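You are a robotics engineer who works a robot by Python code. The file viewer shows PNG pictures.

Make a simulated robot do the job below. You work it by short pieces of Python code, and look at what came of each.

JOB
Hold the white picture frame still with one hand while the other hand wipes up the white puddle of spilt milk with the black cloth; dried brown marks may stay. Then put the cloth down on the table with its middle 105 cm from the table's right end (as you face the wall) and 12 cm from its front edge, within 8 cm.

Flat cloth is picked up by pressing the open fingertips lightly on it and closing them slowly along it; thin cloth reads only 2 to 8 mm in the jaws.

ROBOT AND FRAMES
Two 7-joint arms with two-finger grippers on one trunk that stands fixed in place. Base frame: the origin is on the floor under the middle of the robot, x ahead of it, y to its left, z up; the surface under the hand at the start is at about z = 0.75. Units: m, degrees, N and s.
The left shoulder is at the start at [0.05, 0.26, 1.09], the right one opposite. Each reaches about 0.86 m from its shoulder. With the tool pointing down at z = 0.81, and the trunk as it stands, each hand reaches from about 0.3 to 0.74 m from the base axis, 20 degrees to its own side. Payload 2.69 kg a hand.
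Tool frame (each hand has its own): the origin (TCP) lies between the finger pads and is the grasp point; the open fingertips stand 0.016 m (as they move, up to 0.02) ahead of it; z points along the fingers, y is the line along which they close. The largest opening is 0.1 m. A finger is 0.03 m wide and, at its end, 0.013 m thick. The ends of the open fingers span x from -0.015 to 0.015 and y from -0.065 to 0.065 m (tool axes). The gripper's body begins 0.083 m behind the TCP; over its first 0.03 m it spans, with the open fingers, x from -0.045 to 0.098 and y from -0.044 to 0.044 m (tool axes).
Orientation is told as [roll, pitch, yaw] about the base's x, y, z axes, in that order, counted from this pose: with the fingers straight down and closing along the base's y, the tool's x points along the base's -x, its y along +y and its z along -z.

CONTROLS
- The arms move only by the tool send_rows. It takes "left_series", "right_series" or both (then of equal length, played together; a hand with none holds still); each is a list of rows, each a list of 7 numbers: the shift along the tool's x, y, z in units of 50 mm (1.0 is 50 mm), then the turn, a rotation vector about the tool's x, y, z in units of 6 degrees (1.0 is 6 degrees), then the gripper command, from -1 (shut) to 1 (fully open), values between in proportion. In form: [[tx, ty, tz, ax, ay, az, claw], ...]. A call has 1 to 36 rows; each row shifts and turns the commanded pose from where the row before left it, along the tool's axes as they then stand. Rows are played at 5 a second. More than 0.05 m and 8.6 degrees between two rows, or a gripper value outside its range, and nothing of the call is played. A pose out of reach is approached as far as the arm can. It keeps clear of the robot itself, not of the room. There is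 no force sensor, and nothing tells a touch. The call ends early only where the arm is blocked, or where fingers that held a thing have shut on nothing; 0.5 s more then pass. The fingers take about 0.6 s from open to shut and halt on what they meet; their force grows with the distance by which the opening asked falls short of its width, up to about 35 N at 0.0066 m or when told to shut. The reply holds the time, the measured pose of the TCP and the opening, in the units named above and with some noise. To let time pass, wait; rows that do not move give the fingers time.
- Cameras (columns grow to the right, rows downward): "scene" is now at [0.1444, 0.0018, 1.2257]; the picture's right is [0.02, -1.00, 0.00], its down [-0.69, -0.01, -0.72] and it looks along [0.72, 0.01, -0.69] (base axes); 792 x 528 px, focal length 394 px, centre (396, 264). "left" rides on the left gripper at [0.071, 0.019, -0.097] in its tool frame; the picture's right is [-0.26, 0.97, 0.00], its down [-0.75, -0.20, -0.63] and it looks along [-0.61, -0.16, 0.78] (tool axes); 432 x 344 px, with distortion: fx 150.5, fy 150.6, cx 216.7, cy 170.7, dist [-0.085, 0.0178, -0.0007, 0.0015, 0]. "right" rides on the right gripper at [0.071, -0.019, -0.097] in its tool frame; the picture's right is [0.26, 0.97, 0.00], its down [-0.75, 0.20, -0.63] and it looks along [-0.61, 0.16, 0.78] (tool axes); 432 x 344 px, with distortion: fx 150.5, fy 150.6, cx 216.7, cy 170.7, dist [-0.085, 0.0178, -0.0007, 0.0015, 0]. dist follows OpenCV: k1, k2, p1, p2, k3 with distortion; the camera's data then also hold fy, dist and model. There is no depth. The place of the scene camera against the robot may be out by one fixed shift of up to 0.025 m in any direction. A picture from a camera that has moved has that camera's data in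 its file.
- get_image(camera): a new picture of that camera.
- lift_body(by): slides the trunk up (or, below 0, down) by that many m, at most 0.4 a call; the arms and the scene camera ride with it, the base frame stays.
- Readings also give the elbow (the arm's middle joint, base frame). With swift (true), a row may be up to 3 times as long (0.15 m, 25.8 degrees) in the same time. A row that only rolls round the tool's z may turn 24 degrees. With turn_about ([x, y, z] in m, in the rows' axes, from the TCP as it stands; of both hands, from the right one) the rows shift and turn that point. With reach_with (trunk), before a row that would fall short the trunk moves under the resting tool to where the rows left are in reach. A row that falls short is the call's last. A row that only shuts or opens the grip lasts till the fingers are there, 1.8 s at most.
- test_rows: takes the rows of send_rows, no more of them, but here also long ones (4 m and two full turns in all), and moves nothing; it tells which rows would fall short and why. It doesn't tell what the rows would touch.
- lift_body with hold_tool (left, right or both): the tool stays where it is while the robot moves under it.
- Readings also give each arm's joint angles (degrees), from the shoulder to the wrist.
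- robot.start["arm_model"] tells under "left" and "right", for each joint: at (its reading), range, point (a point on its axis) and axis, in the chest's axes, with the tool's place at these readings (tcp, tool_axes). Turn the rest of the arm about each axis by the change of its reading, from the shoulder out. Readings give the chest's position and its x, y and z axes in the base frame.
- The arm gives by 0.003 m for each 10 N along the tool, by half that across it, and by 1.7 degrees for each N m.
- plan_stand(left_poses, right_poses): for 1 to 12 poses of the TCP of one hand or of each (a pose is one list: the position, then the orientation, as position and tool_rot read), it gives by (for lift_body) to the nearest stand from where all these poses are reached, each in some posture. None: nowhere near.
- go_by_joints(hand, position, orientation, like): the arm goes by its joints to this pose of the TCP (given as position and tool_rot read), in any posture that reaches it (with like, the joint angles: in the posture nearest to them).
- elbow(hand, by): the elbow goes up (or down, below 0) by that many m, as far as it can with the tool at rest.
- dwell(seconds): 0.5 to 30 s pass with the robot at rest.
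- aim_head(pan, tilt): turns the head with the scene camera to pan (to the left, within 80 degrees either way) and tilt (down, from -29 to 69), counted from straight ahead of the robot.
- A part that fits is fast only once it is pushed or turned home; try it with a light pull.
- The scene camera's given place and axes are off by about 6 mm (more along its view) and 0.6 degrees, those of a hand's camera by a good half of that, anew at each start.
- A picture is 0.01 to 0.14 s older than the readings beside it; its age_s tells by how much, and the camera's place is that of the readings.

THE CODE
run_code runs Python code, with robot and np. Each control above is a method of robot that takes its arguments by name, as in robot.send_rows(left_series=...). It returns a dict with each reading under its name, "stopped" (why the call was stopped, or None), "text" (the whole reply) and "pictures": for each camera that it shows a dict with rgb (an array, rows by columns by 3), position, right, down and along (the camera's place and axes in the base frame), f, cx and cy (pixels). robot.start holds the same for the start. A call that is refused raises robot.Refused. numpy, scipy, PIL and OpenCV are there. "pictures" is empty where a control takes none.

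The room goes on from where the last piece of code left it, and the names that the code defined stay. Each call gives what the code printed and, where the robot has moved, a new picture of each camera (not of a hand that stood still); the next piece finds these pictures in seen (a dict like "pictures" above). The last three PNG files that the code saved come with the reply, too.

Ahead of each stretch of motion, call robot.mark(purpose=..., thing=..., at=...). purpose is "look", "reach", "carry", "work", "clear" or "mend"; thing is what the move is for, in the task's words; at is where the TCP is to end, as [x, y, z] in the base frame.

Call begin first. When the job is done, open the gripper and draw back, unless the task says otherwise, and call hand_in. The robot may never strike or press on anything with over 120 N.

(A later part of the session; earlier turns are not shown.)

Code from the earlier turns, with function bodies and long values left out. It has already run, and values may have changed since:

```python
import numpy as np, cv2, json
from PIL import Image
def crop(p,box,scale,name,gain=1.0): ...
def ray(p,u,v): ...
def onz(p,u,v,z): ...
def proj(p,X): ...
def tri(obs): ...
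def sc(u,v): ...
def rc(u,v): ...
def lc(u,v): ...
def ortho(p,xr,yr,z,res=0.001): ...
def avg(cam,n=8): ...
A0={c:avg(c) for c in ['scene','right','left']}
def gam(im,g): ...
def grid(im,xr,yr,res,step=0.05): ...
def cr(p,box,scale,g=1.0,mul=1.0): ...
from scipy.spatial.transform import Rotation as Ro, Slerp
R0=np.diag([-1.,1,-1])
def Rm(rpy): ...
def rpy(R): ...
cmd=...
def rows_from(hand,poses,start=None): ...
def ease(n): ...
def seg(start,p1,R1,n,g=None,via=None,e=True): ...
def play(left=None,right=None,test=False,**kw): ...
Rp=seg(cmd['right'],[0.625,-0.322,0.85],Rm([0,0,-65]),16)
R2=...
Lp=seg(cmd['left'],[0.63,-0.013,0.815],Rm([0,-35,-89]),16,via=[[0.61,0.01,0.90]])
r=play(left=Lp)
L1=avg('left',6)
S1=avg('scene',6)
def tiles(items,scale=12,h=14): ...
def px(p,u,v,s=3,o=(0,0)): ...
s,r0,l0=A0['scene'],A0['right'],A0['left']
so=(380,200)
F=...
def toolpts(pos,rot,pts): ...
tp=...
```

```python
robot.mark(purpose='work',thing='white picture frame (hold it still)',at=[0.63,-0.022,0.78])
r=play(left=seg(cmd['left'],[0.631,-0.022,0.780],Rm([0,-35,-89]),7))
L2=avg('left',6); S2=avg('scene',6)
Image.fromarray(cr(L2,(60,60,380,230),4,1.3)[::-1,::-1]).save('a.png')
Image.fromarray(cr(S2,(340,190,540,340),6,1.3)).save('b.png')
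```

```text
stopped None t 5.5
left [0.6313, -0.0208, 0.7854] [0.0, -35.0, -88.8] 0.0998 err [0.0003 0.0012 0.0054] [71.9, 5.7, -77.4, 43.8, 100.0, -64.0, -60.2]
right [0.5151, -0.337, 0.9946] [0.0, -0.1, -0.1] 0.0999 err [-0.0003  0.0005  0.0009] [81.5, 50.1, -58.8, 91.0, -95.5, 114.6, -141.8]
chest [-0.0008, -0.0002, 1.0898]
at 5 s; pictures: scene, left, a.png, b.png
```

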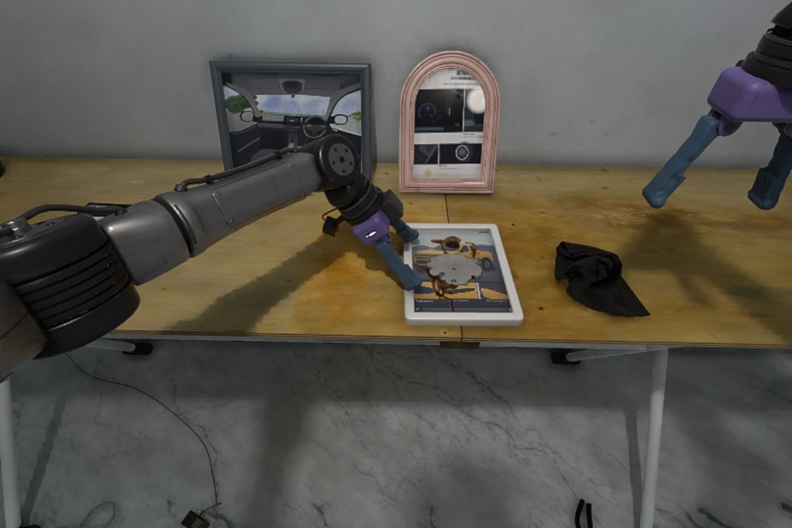

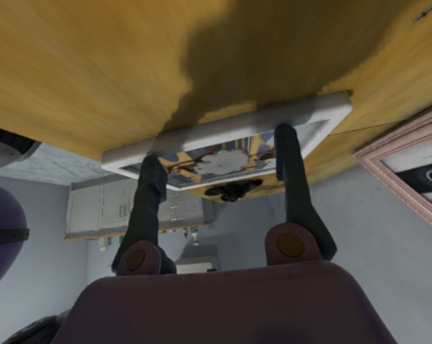

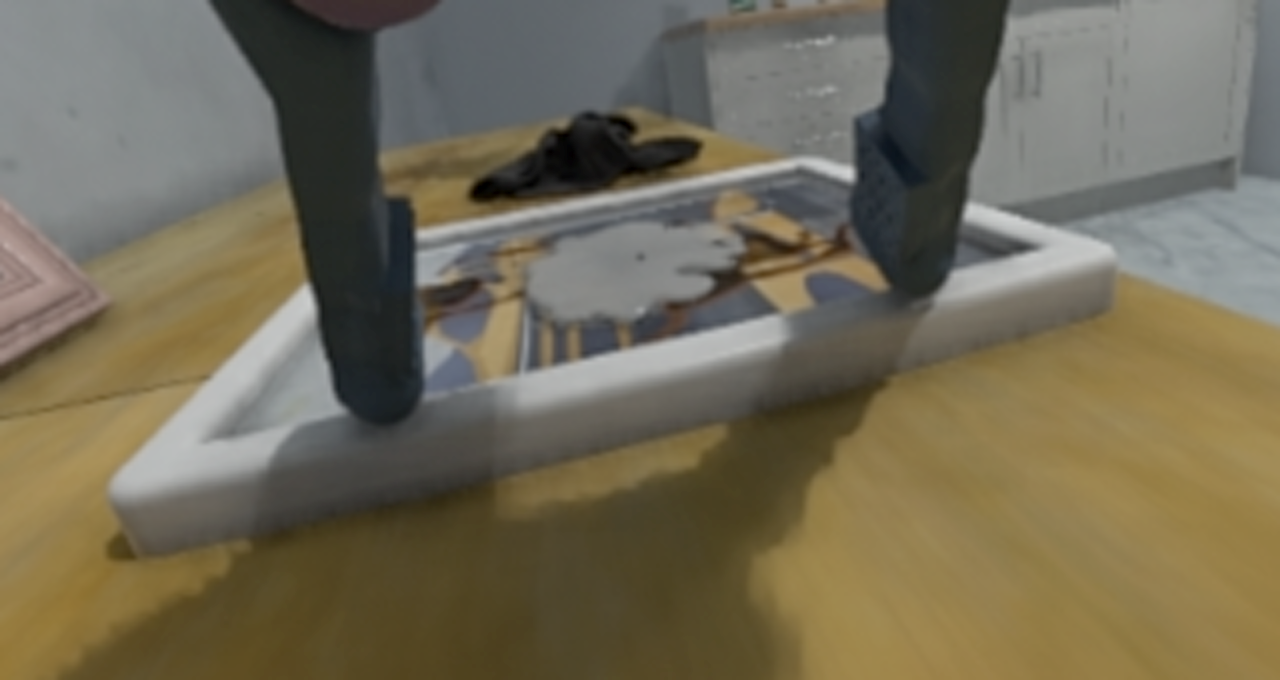

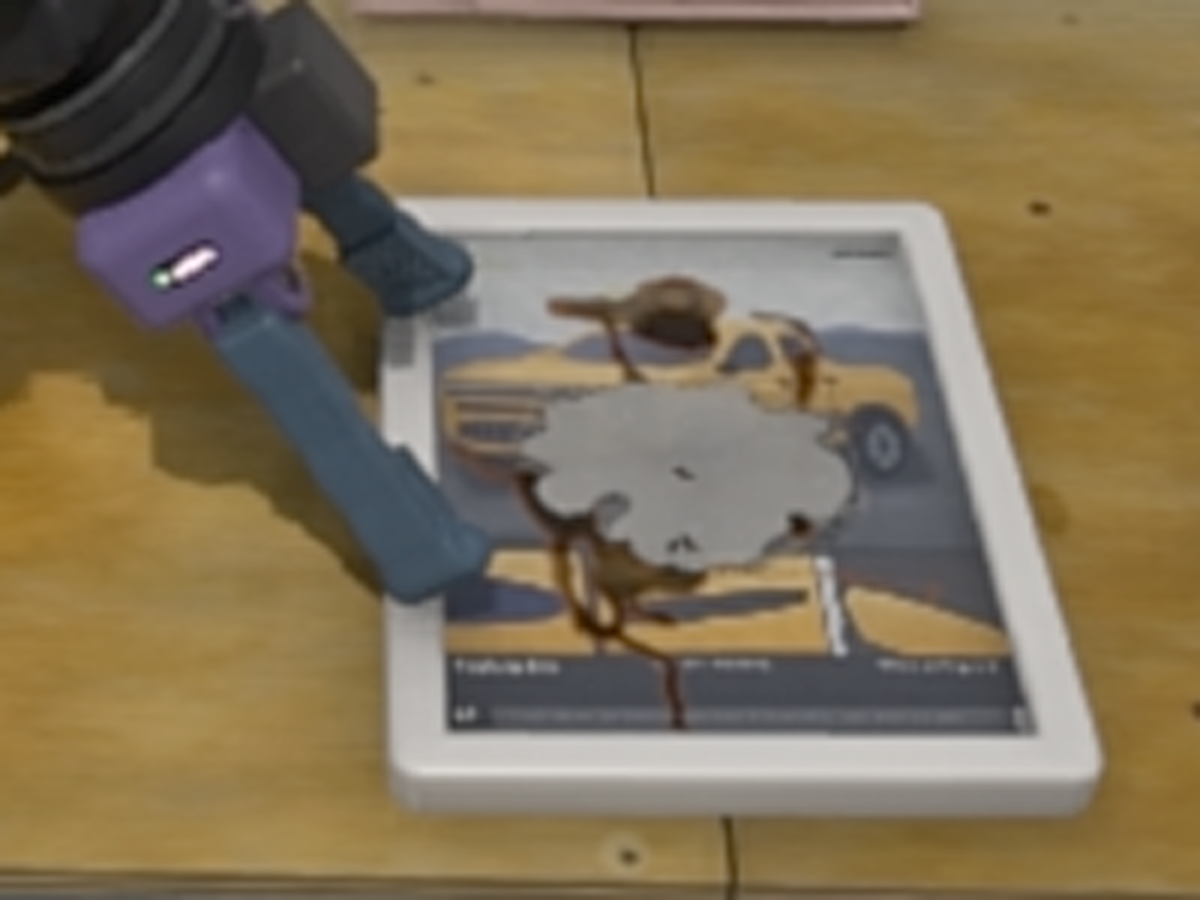

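```python
def fixs(p):
    q=dict(p); q['position']=np.array(p['position'])+np.array([0.007,-0.010,0.0]); return q
S3=avg('scene',4)
xr,yr=(0.46,0.80),(-0.44,0.04)
Image.fromarray(np.hstack([grid(gam(ortho(fixs(q),xr,yr,0.761,0.0007),1.4),xr,yr,0.0007) for q in (S1,S3)])).save('a.png')
# cloth top from left side view
def flip(p,u,v,box,s): return (p,box[2]-1-((u+.5)/s-.5),box[3]-1-((v+.5)/s-.5))
for uv in [(592,111),(700,146),(472,190),(540,145),(650,140)]:
    o,d=ray(*flip(L2,*uv,(60,60,380,230),4)); print(uv,o+d*(-0.32-o[1])/d[1])
print(robot.get_image(camera='scene')['time_s'])
```

```text
(592, 111) [ 0.6135 -0.32    0.793 ]
(700, 146) [ 0.5421 -0.32    0.7564]
(472, 190) [ 0.7027 -0.32    0.7549]
(540, 145) [ 0.6521 -0.32    0.7765]
(650, 140) [ 0.5771 -0.32    0.7667]
Traceback (most recent call last):
  File "code8", line 11, in <module>
    print(robot.get_image(camera='scene')['time_s'])
          ~~~~~~~~~~~~~~~~~~~~~~~~~~~~~~~^^^^^^^^^^
KeyError: 'time_s'
at 5 s; pictures: a.png
```

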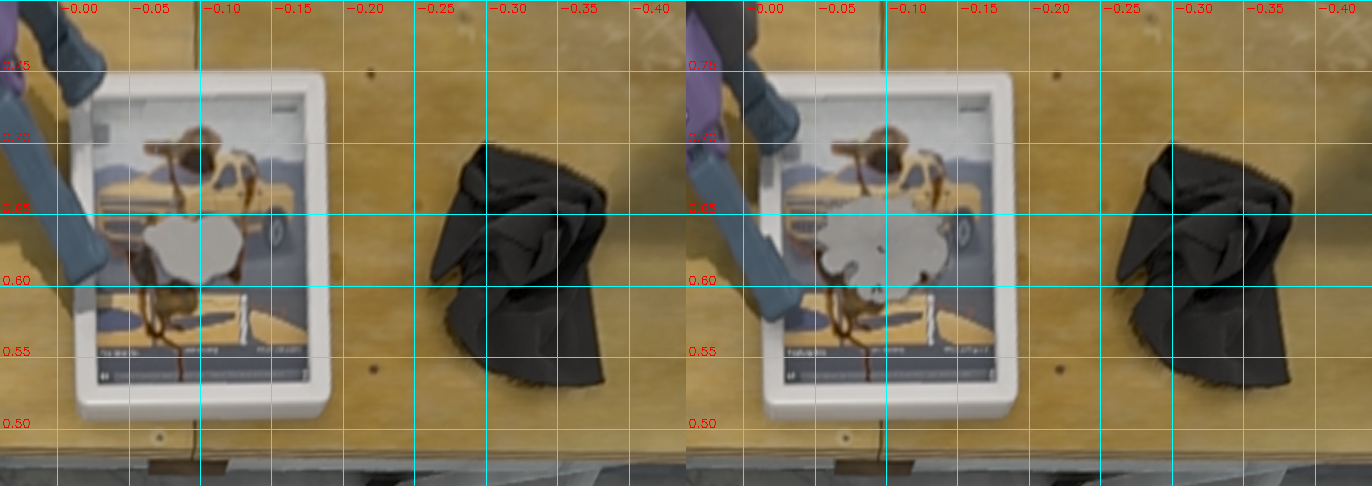

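```python
robot.mark(purpose='reach',thing='black cloth',at=[0.62,-0.32,0.772])
r=play(right=seg(cmd['right'],[0.62,-0.32,0.825],Rm([0,0,-70]),14,via=[[0.61,-0.322,0.92]]))
R1=avg('right',6); S4=avg('scene',4); L3=avg('left',4)
Image.fromarray(cr(R1,(60,30,380,260),4,1.5,1.8)).save('a.png')
Image.fromarray(cr(S4,(500,150,740,340),5,1.5,1.3)).save('b.png')
xr,yr=(0.50,0.74),(-0.44,-0.2)
Image.fromarray(np.hstack([grid(gam(np.clip(ortho(q,xr,yr,0.77,0.0004)*2.0,0,255),1.4),xr,yr,0.0004) for q in (R1,A0['right'])])).save('c.png')
```

```text
stopped None t 8.7
left [0.6311, -0.0208, 0.7853] [-0.1, -35.0, -88.8] 0.0998 err [0.0001 0.0012 0.0053] [72.3, 5.7, -78.9, 43.6, 101.4, -63.4, -60.4]
right [0.621, -0.3197, 0.8249] [0.0, 0.0, -70.0] 0.0999 err [ 0.001   0.0003 -0.0001] [76.4, 35.8, -75.4, 62.2, -102.7, 90.6, -85.0]
chest [-0.0011, -0.0007, 1.0925]
at 9 s; pictures: scene, right, a.png, b.png, c.png
```

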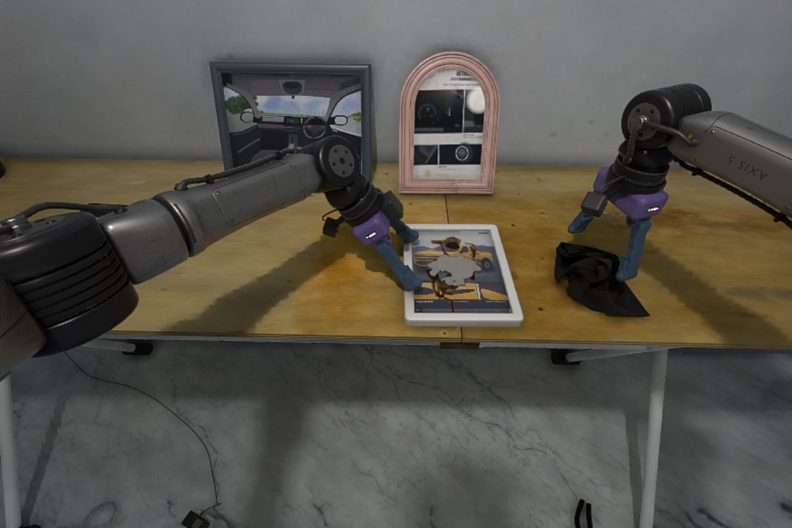

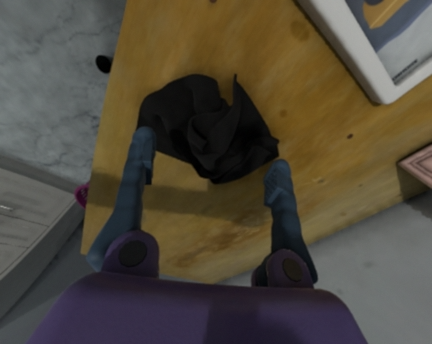

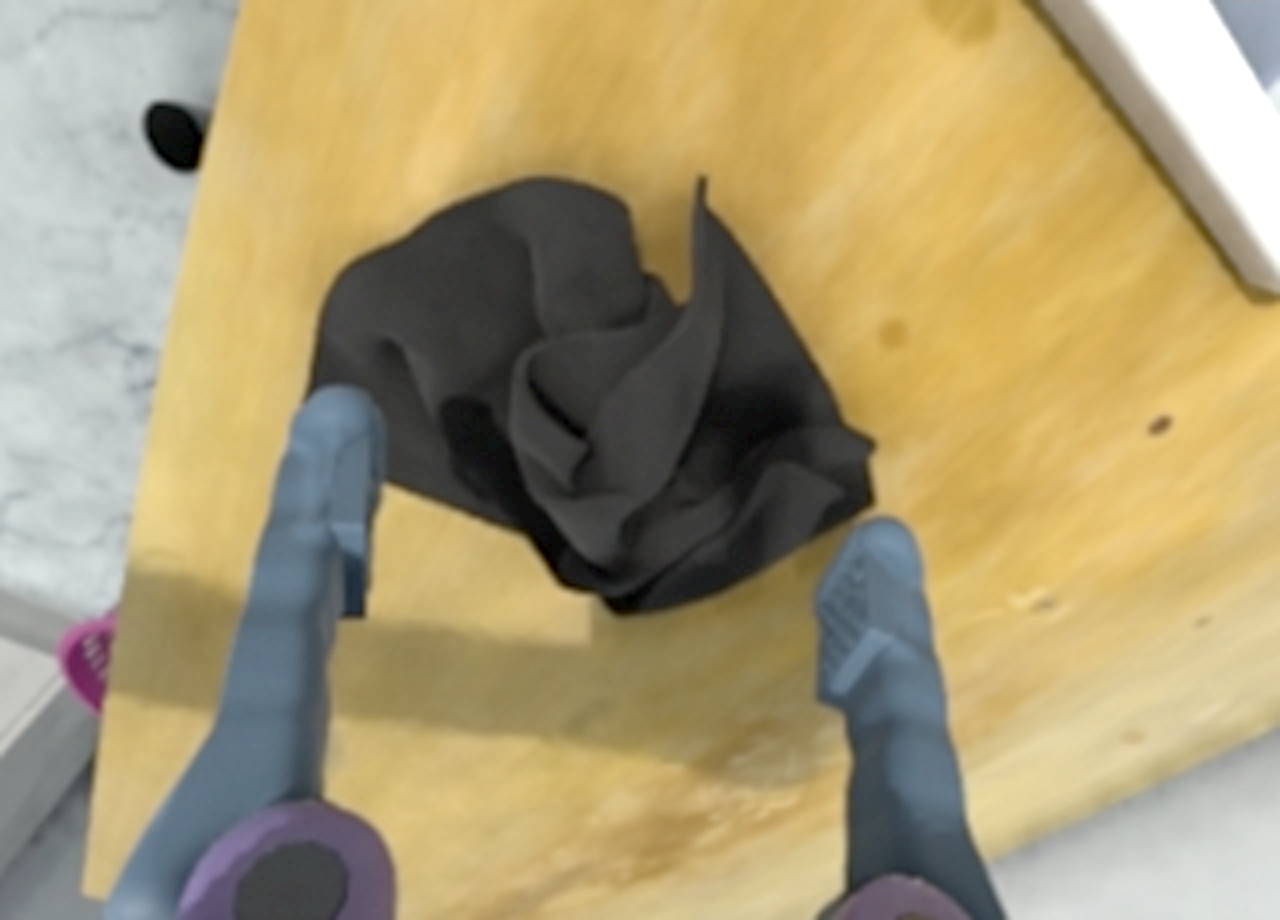

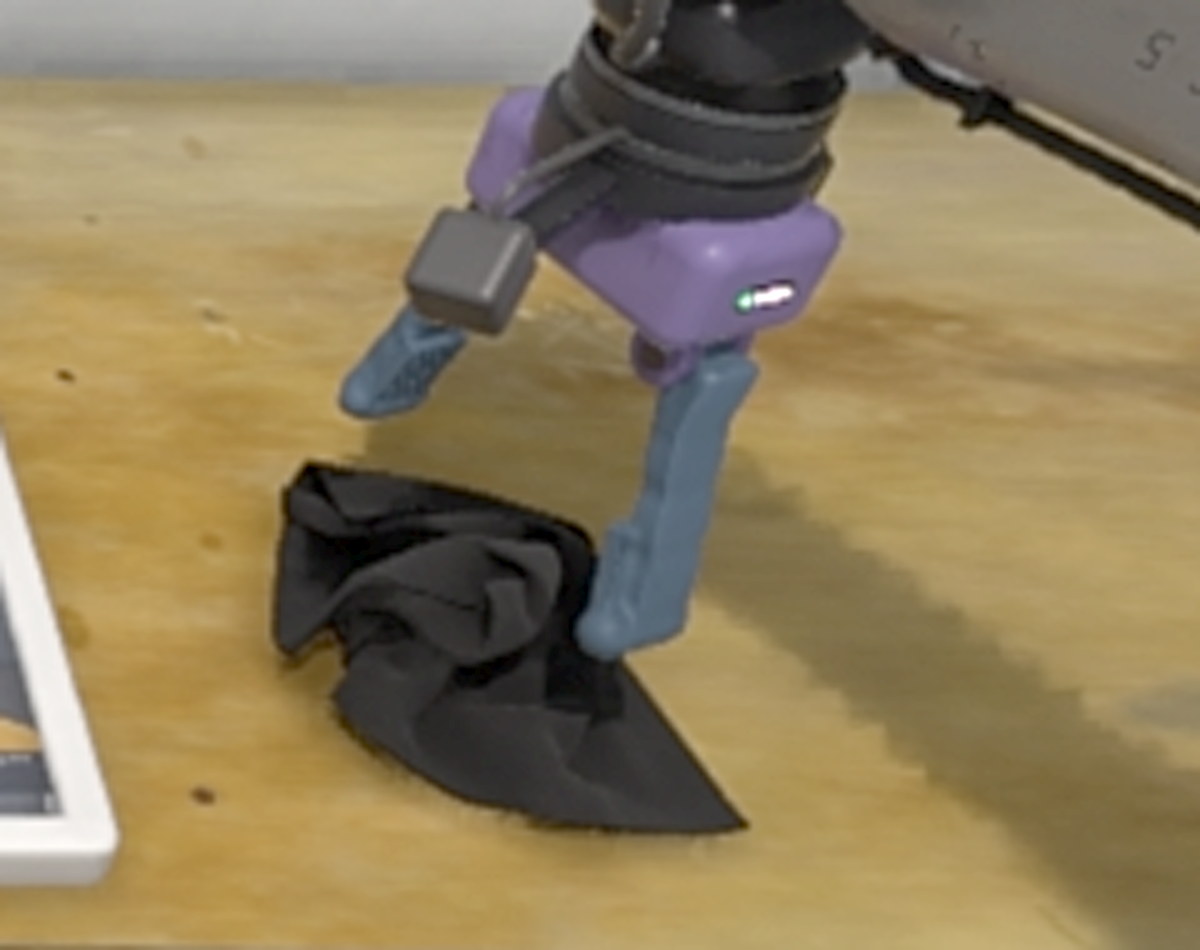

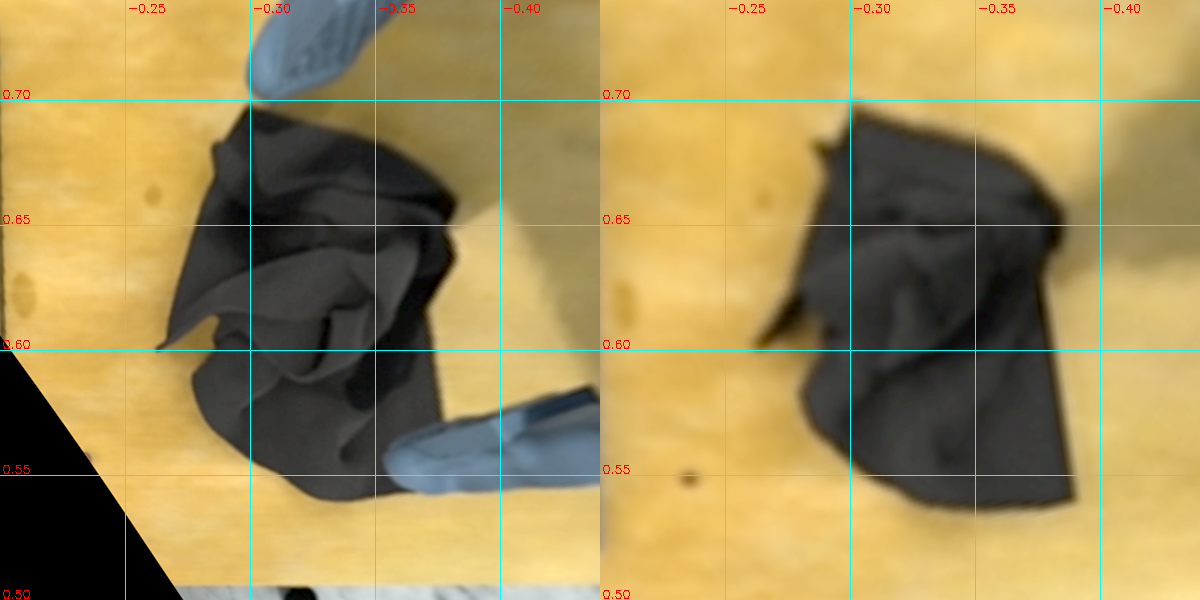

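```python
print('front right corner',onz(*px(R1,83,893,4,(60,30)),0.75),'edge',onz(*px(R1,240,5,4,(60,30)),0.75),'end',onz(R1,210,283,0.75))
robot.mark(purpose='reach',thing='black cloth',at=[0.619,-0.323,0.776])
a=seg(cmd['right'],[0.619,-0.323,0.776],Rm([0,0,-70]),6)
a+=seg(a[-1],a[-1][0],a[-1][1],8,g=-1,e=False)
r=play(right=a)
R2=avg('right',4); S5=avg('scene',4); L4=avg('left',4)
Image.fromarray(cr(R2,(60,30,380,260),4,1.5,1.8)).save('a.png')
Image.fromarray(cr(S5,(500,150,740,340),5,1.5,1.3)).save('b.png')
Image.fromarray(cr(L4,(150,120,310,240),7,1.5)[::-1,::-1]).save('c.png')
```

```text
front right corner [ 0.4983 -0.8927  0.75  ] edge [ 0.4964 -0.2934  0.75  ] end [ 0.9866 -0.8933  0.75  ]
stopped None t 37.6
left [0.631, -0.021, 0.7853] [-0.1, -35.0, -88.7] 0.0998 err [0.     0.001  0.0053] [72.3, 5.6, -78.9, 43.5, 101.3, -63.4, -60.4]
right [0.6194, -0.3221, 0.7767] [0.1, -0.2, -69.9] 0.0084 err [0.0004 0.0009 0.0007] [72.3, 35.0, -76.6, 59.9, -104.1, 85.4, -86.3]
chest [-0.0014, -0.0006, 1.0925]
at 38 s; pictures: scene, right, a.png, b.png, c.png
```

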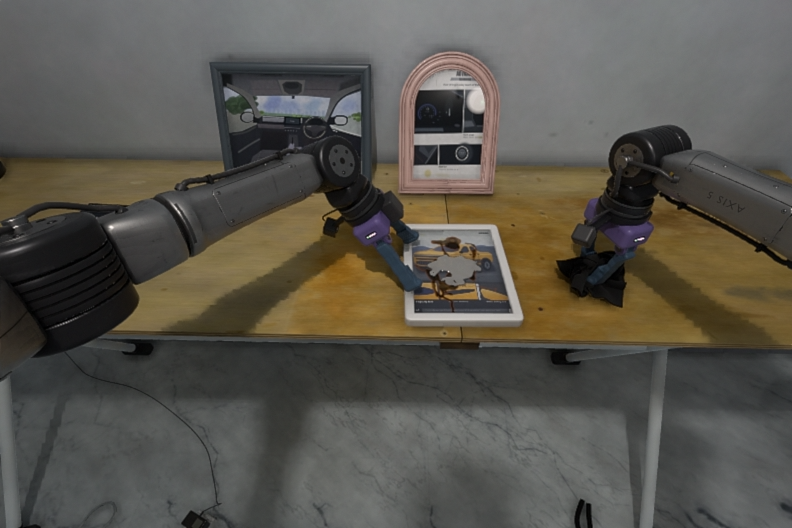

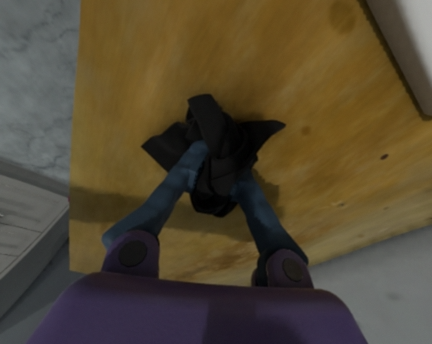

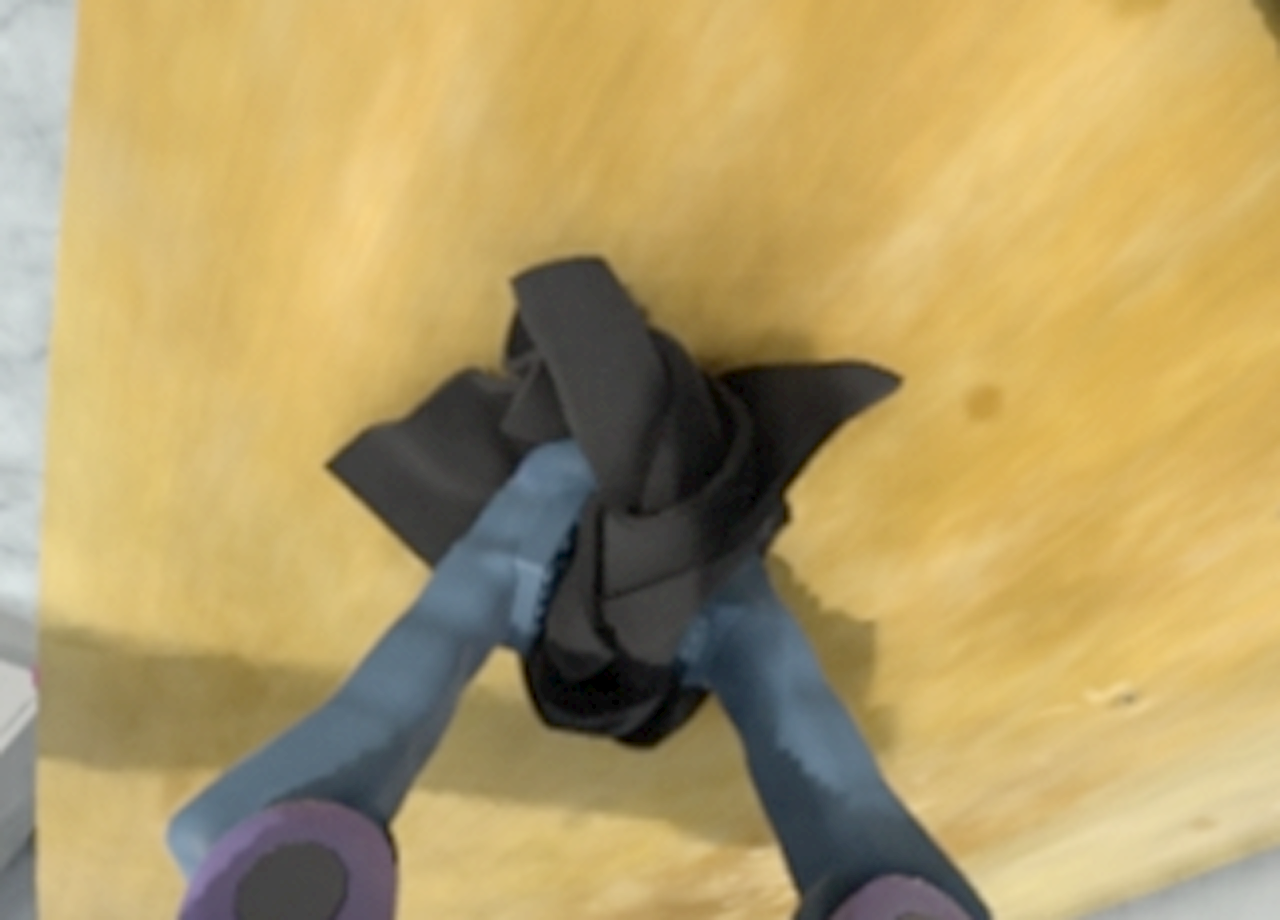

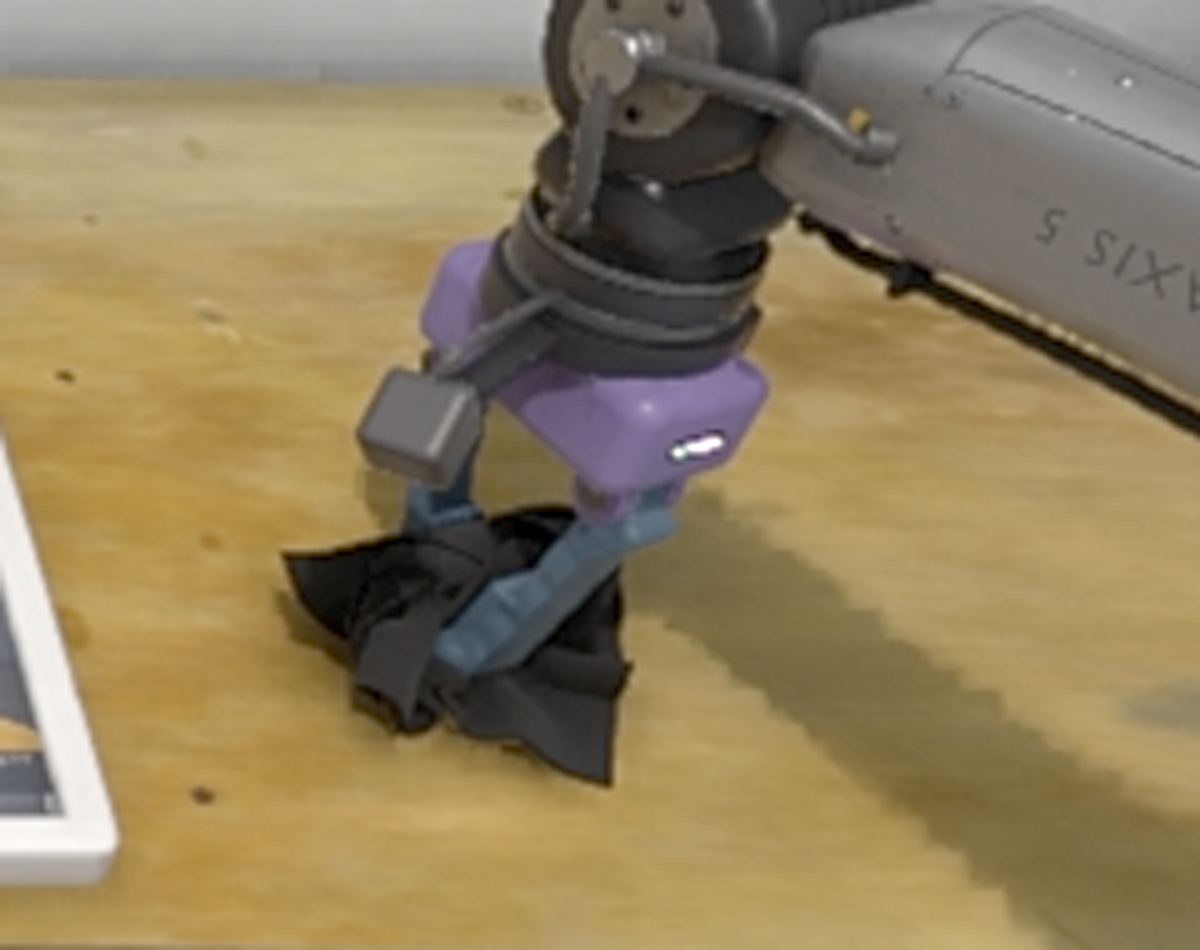

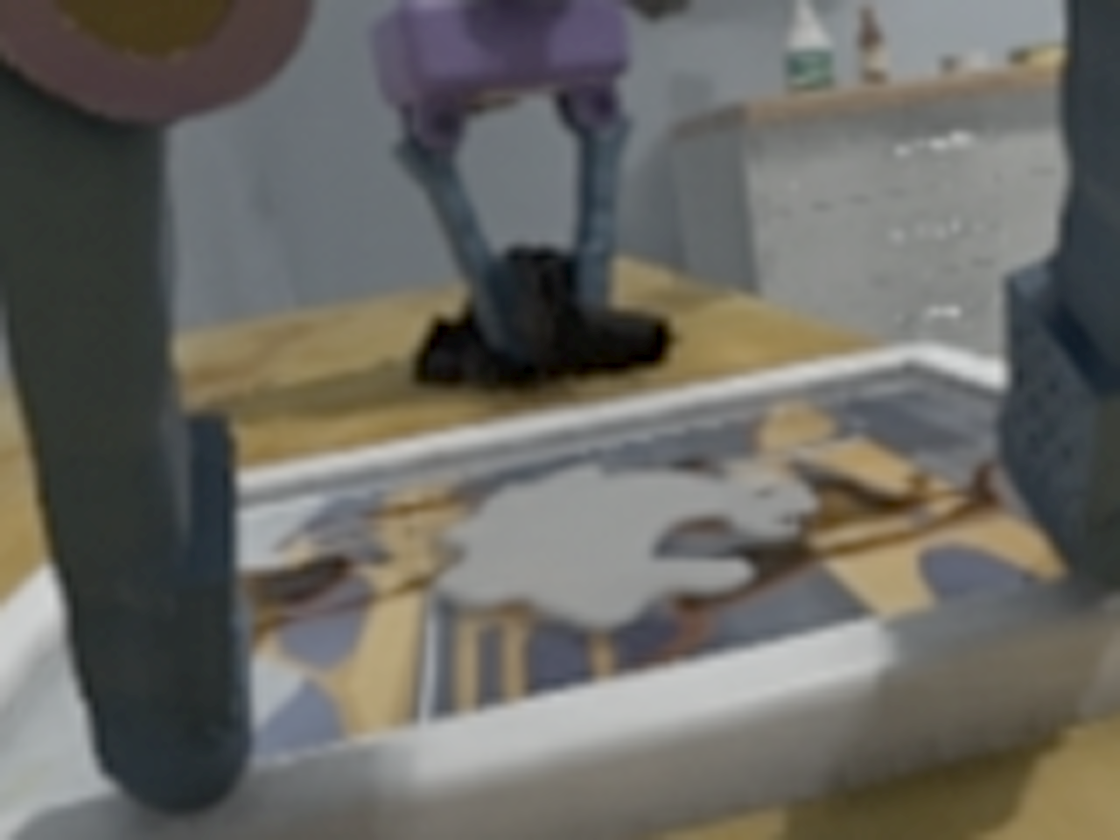

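```python
def Rl(yaw,roll=0,pitch=0): return Ro.from_euler('xy',[roll,pitch],degrees=True).as_matrix()@Rm([0,0,yaw])
RW=Rl(-25,10)
robot.mark(purpose='carry',thing='black cloth',at=[0.625,-0.14,0.79])
a=seg(cmd['right'],[0.625,-0.155,0.85],RW,13,via=[[0.619,-0.323,0.89],[0.623,-0.21,0.89]])
r=play(right=a)
print(r['pictures'].keys())
def look(P=None):
    P=dict(P or {})
    for c in ['scene','left','right']:
        if c not in P: P[c]=robot.get_image(camera=c)['pictures'][c]
    Image.fromarray(cr(P['right'],(60,20,380,260),4,1.4,1.2)).save('a.png')
    Image.fromarray(cr(P['scene'],(360,170,580,345),6,1.3,1.0)).save('b.png')
    Image.fromarray(cr(P['left'],(100,90,360,270),5,1.4)[::-1,::-1]).save('c.png')
    return P
P6=look(r['pictures'])
```

```text
stopped None t 40.5
left [0.631, -0.0211, 0.7853] [-0.1, -35.0, -88.7] 0.0998 err [0.     0.0009 0.0053] [72.3, 5.6, -78.9, 43.5, 101.3, -63.4, -60.4]
right [0.6242, -0.1561, 0.8484] [9.1, 4.0, -24.8] 0.0081 err [-0.0008 -0.0011 -0.0016] [77.9, 22.5, -74.3, 61.4, -97.1, 87.9, -117.8]
chest [-0.0013, -0.0007, 1.0925]
dict_keys([])
at 41 s; pictures: scene, right, a.png, b.png, c.png
```

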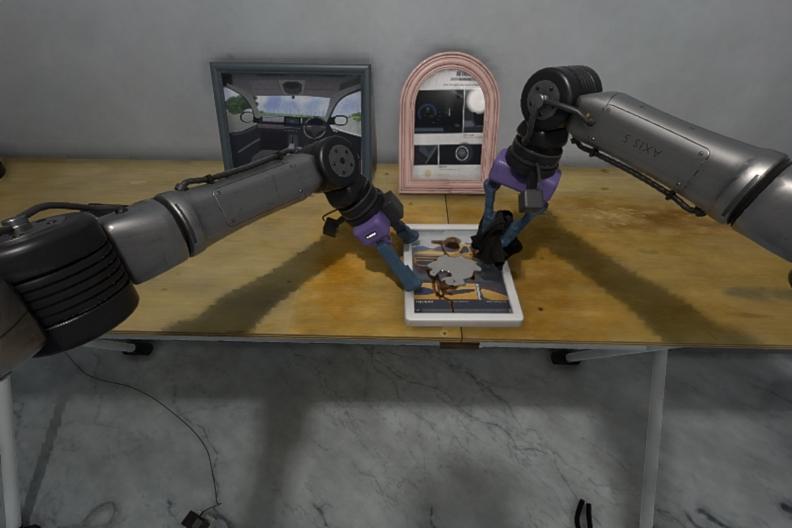

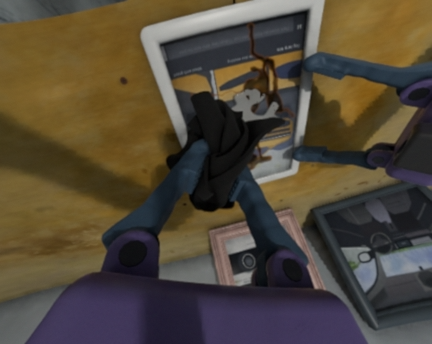

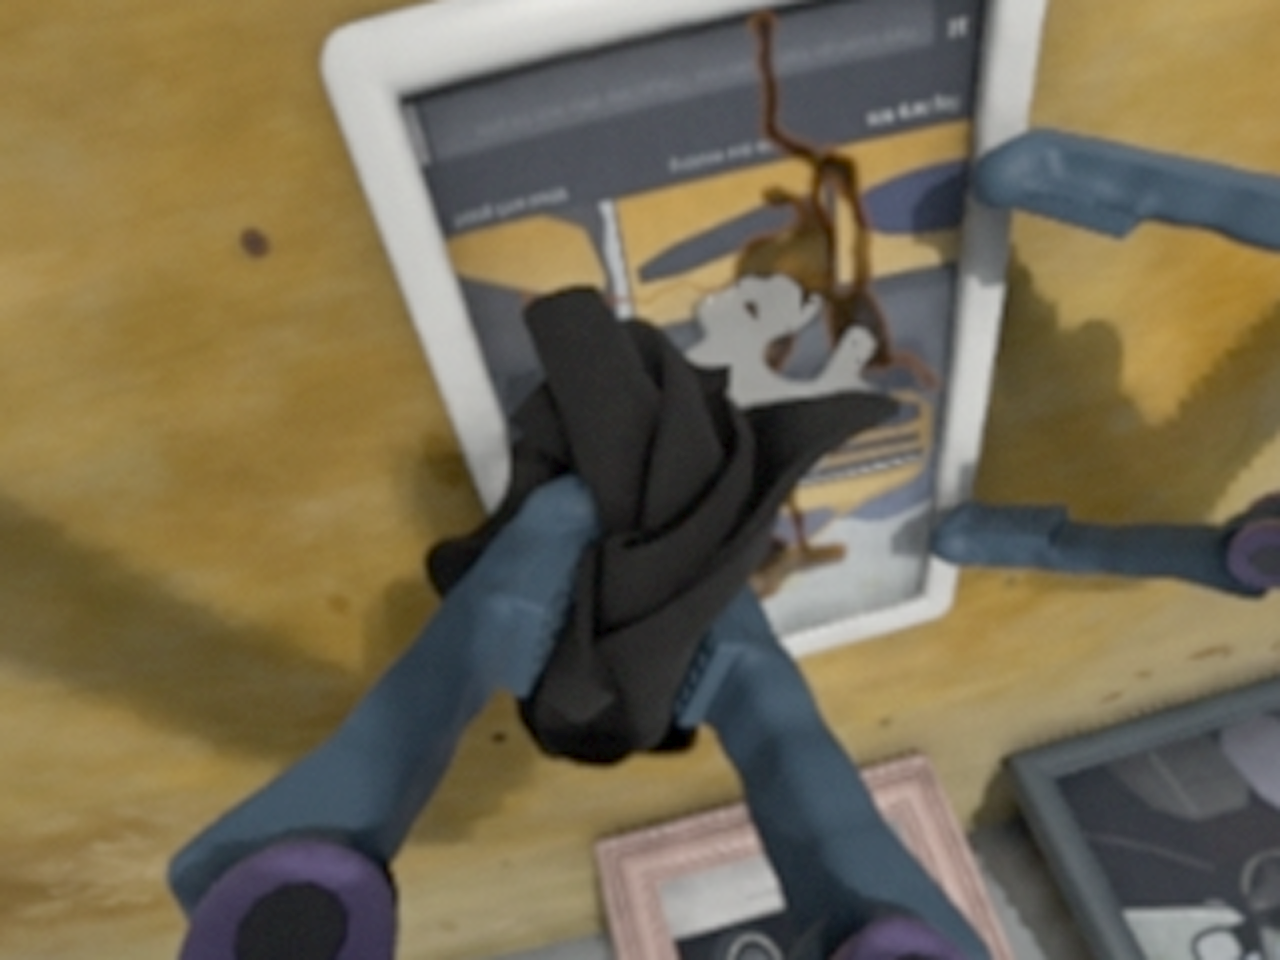

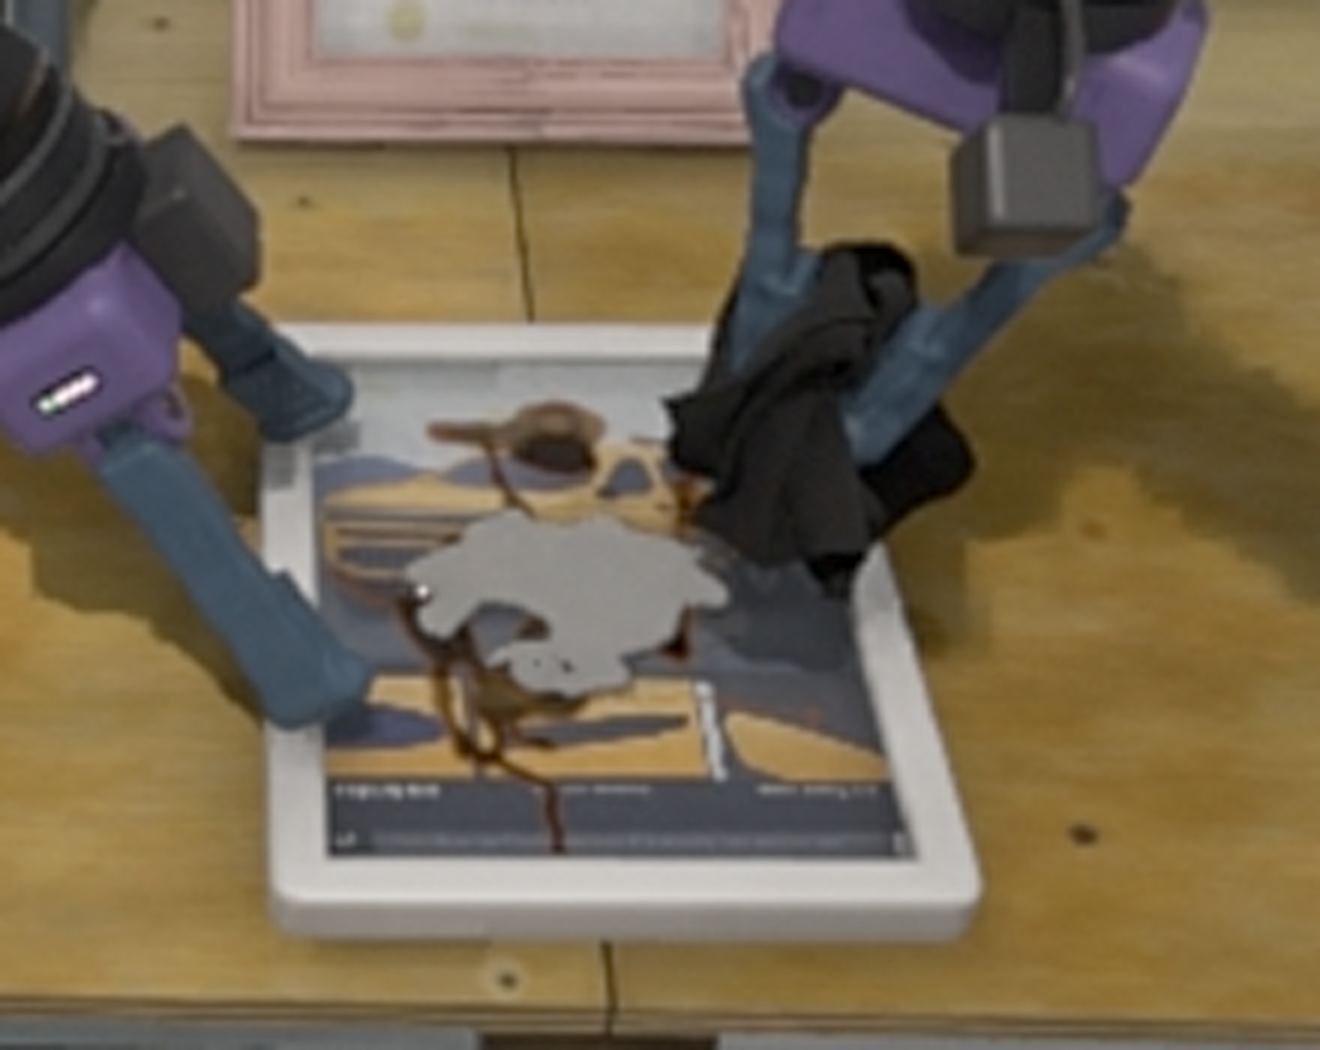

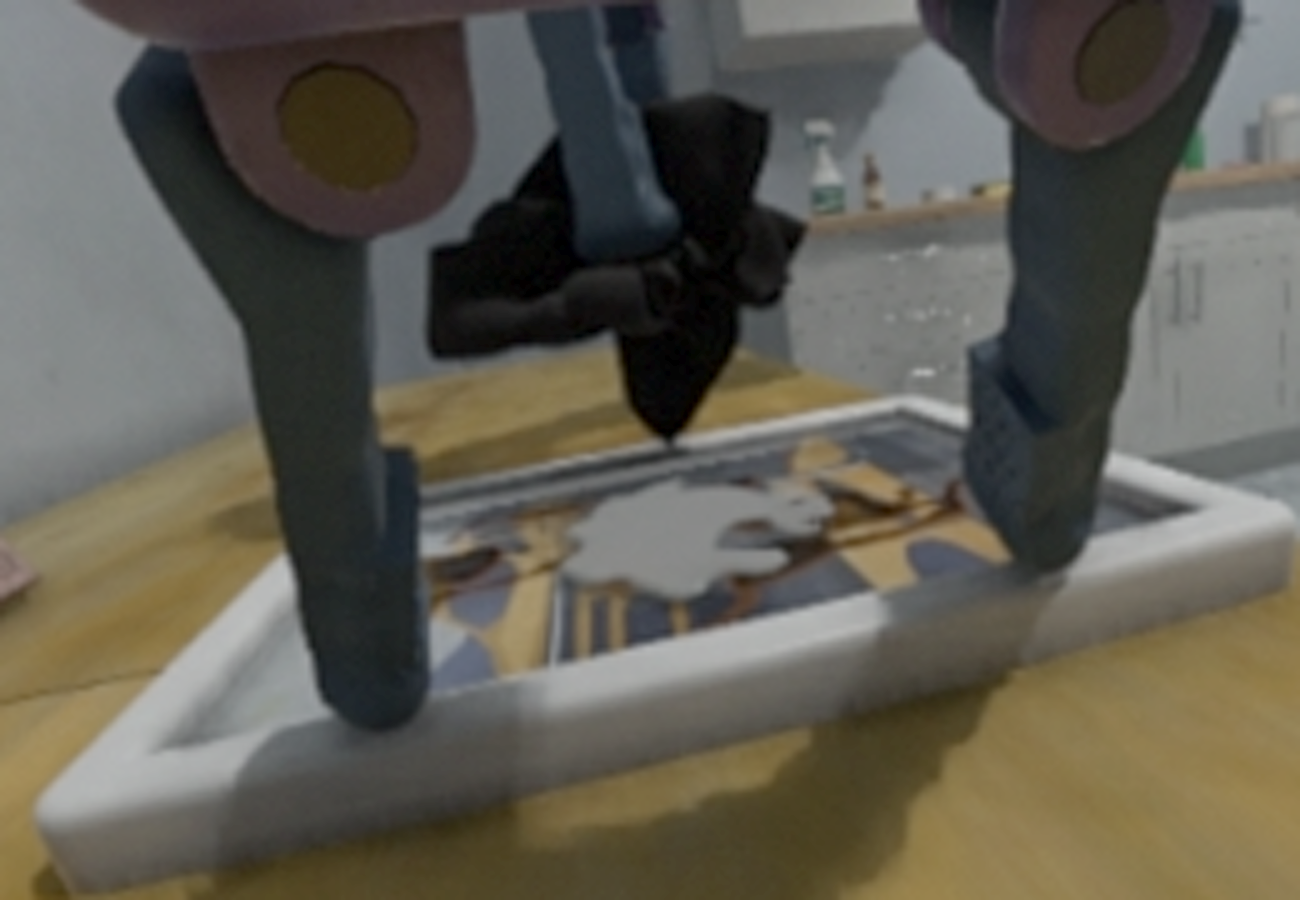

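```python
robot.mark(purpose='work',thing='puddle of spilt milk (wipe with the black cloth)',at=[0.62,-0.128,0.788])
a=seg(cmd['right'],[0.62,-0.128,0.788],RW,9,via=[[0.621,-0.135,0.80]])
r=play(right=a)
P7=look()
```

```text
stopped None t 43.0
left [0.631, -0.0211, 0.7853] [-0.1, -35.0, -88.8] 0.0998 err [0.     0.0009 0.0053] [72.3, 5.6, -78.9, 43.5, 101.3, -63.4, -60.4]
right [0.62, -0.1281, 0.7869] [9.1, 4.1, -24.8] 0.0081 err [ 0.     -0.0001 -0.0011] [73.3, 18.7, -76.6, 58.4, -99.7, 82.1, -117.4]
chest [-0.0014, -0.0007, 1.0925]
at 43 s; pictures: scene, right, a.png, b.png, c.png
```

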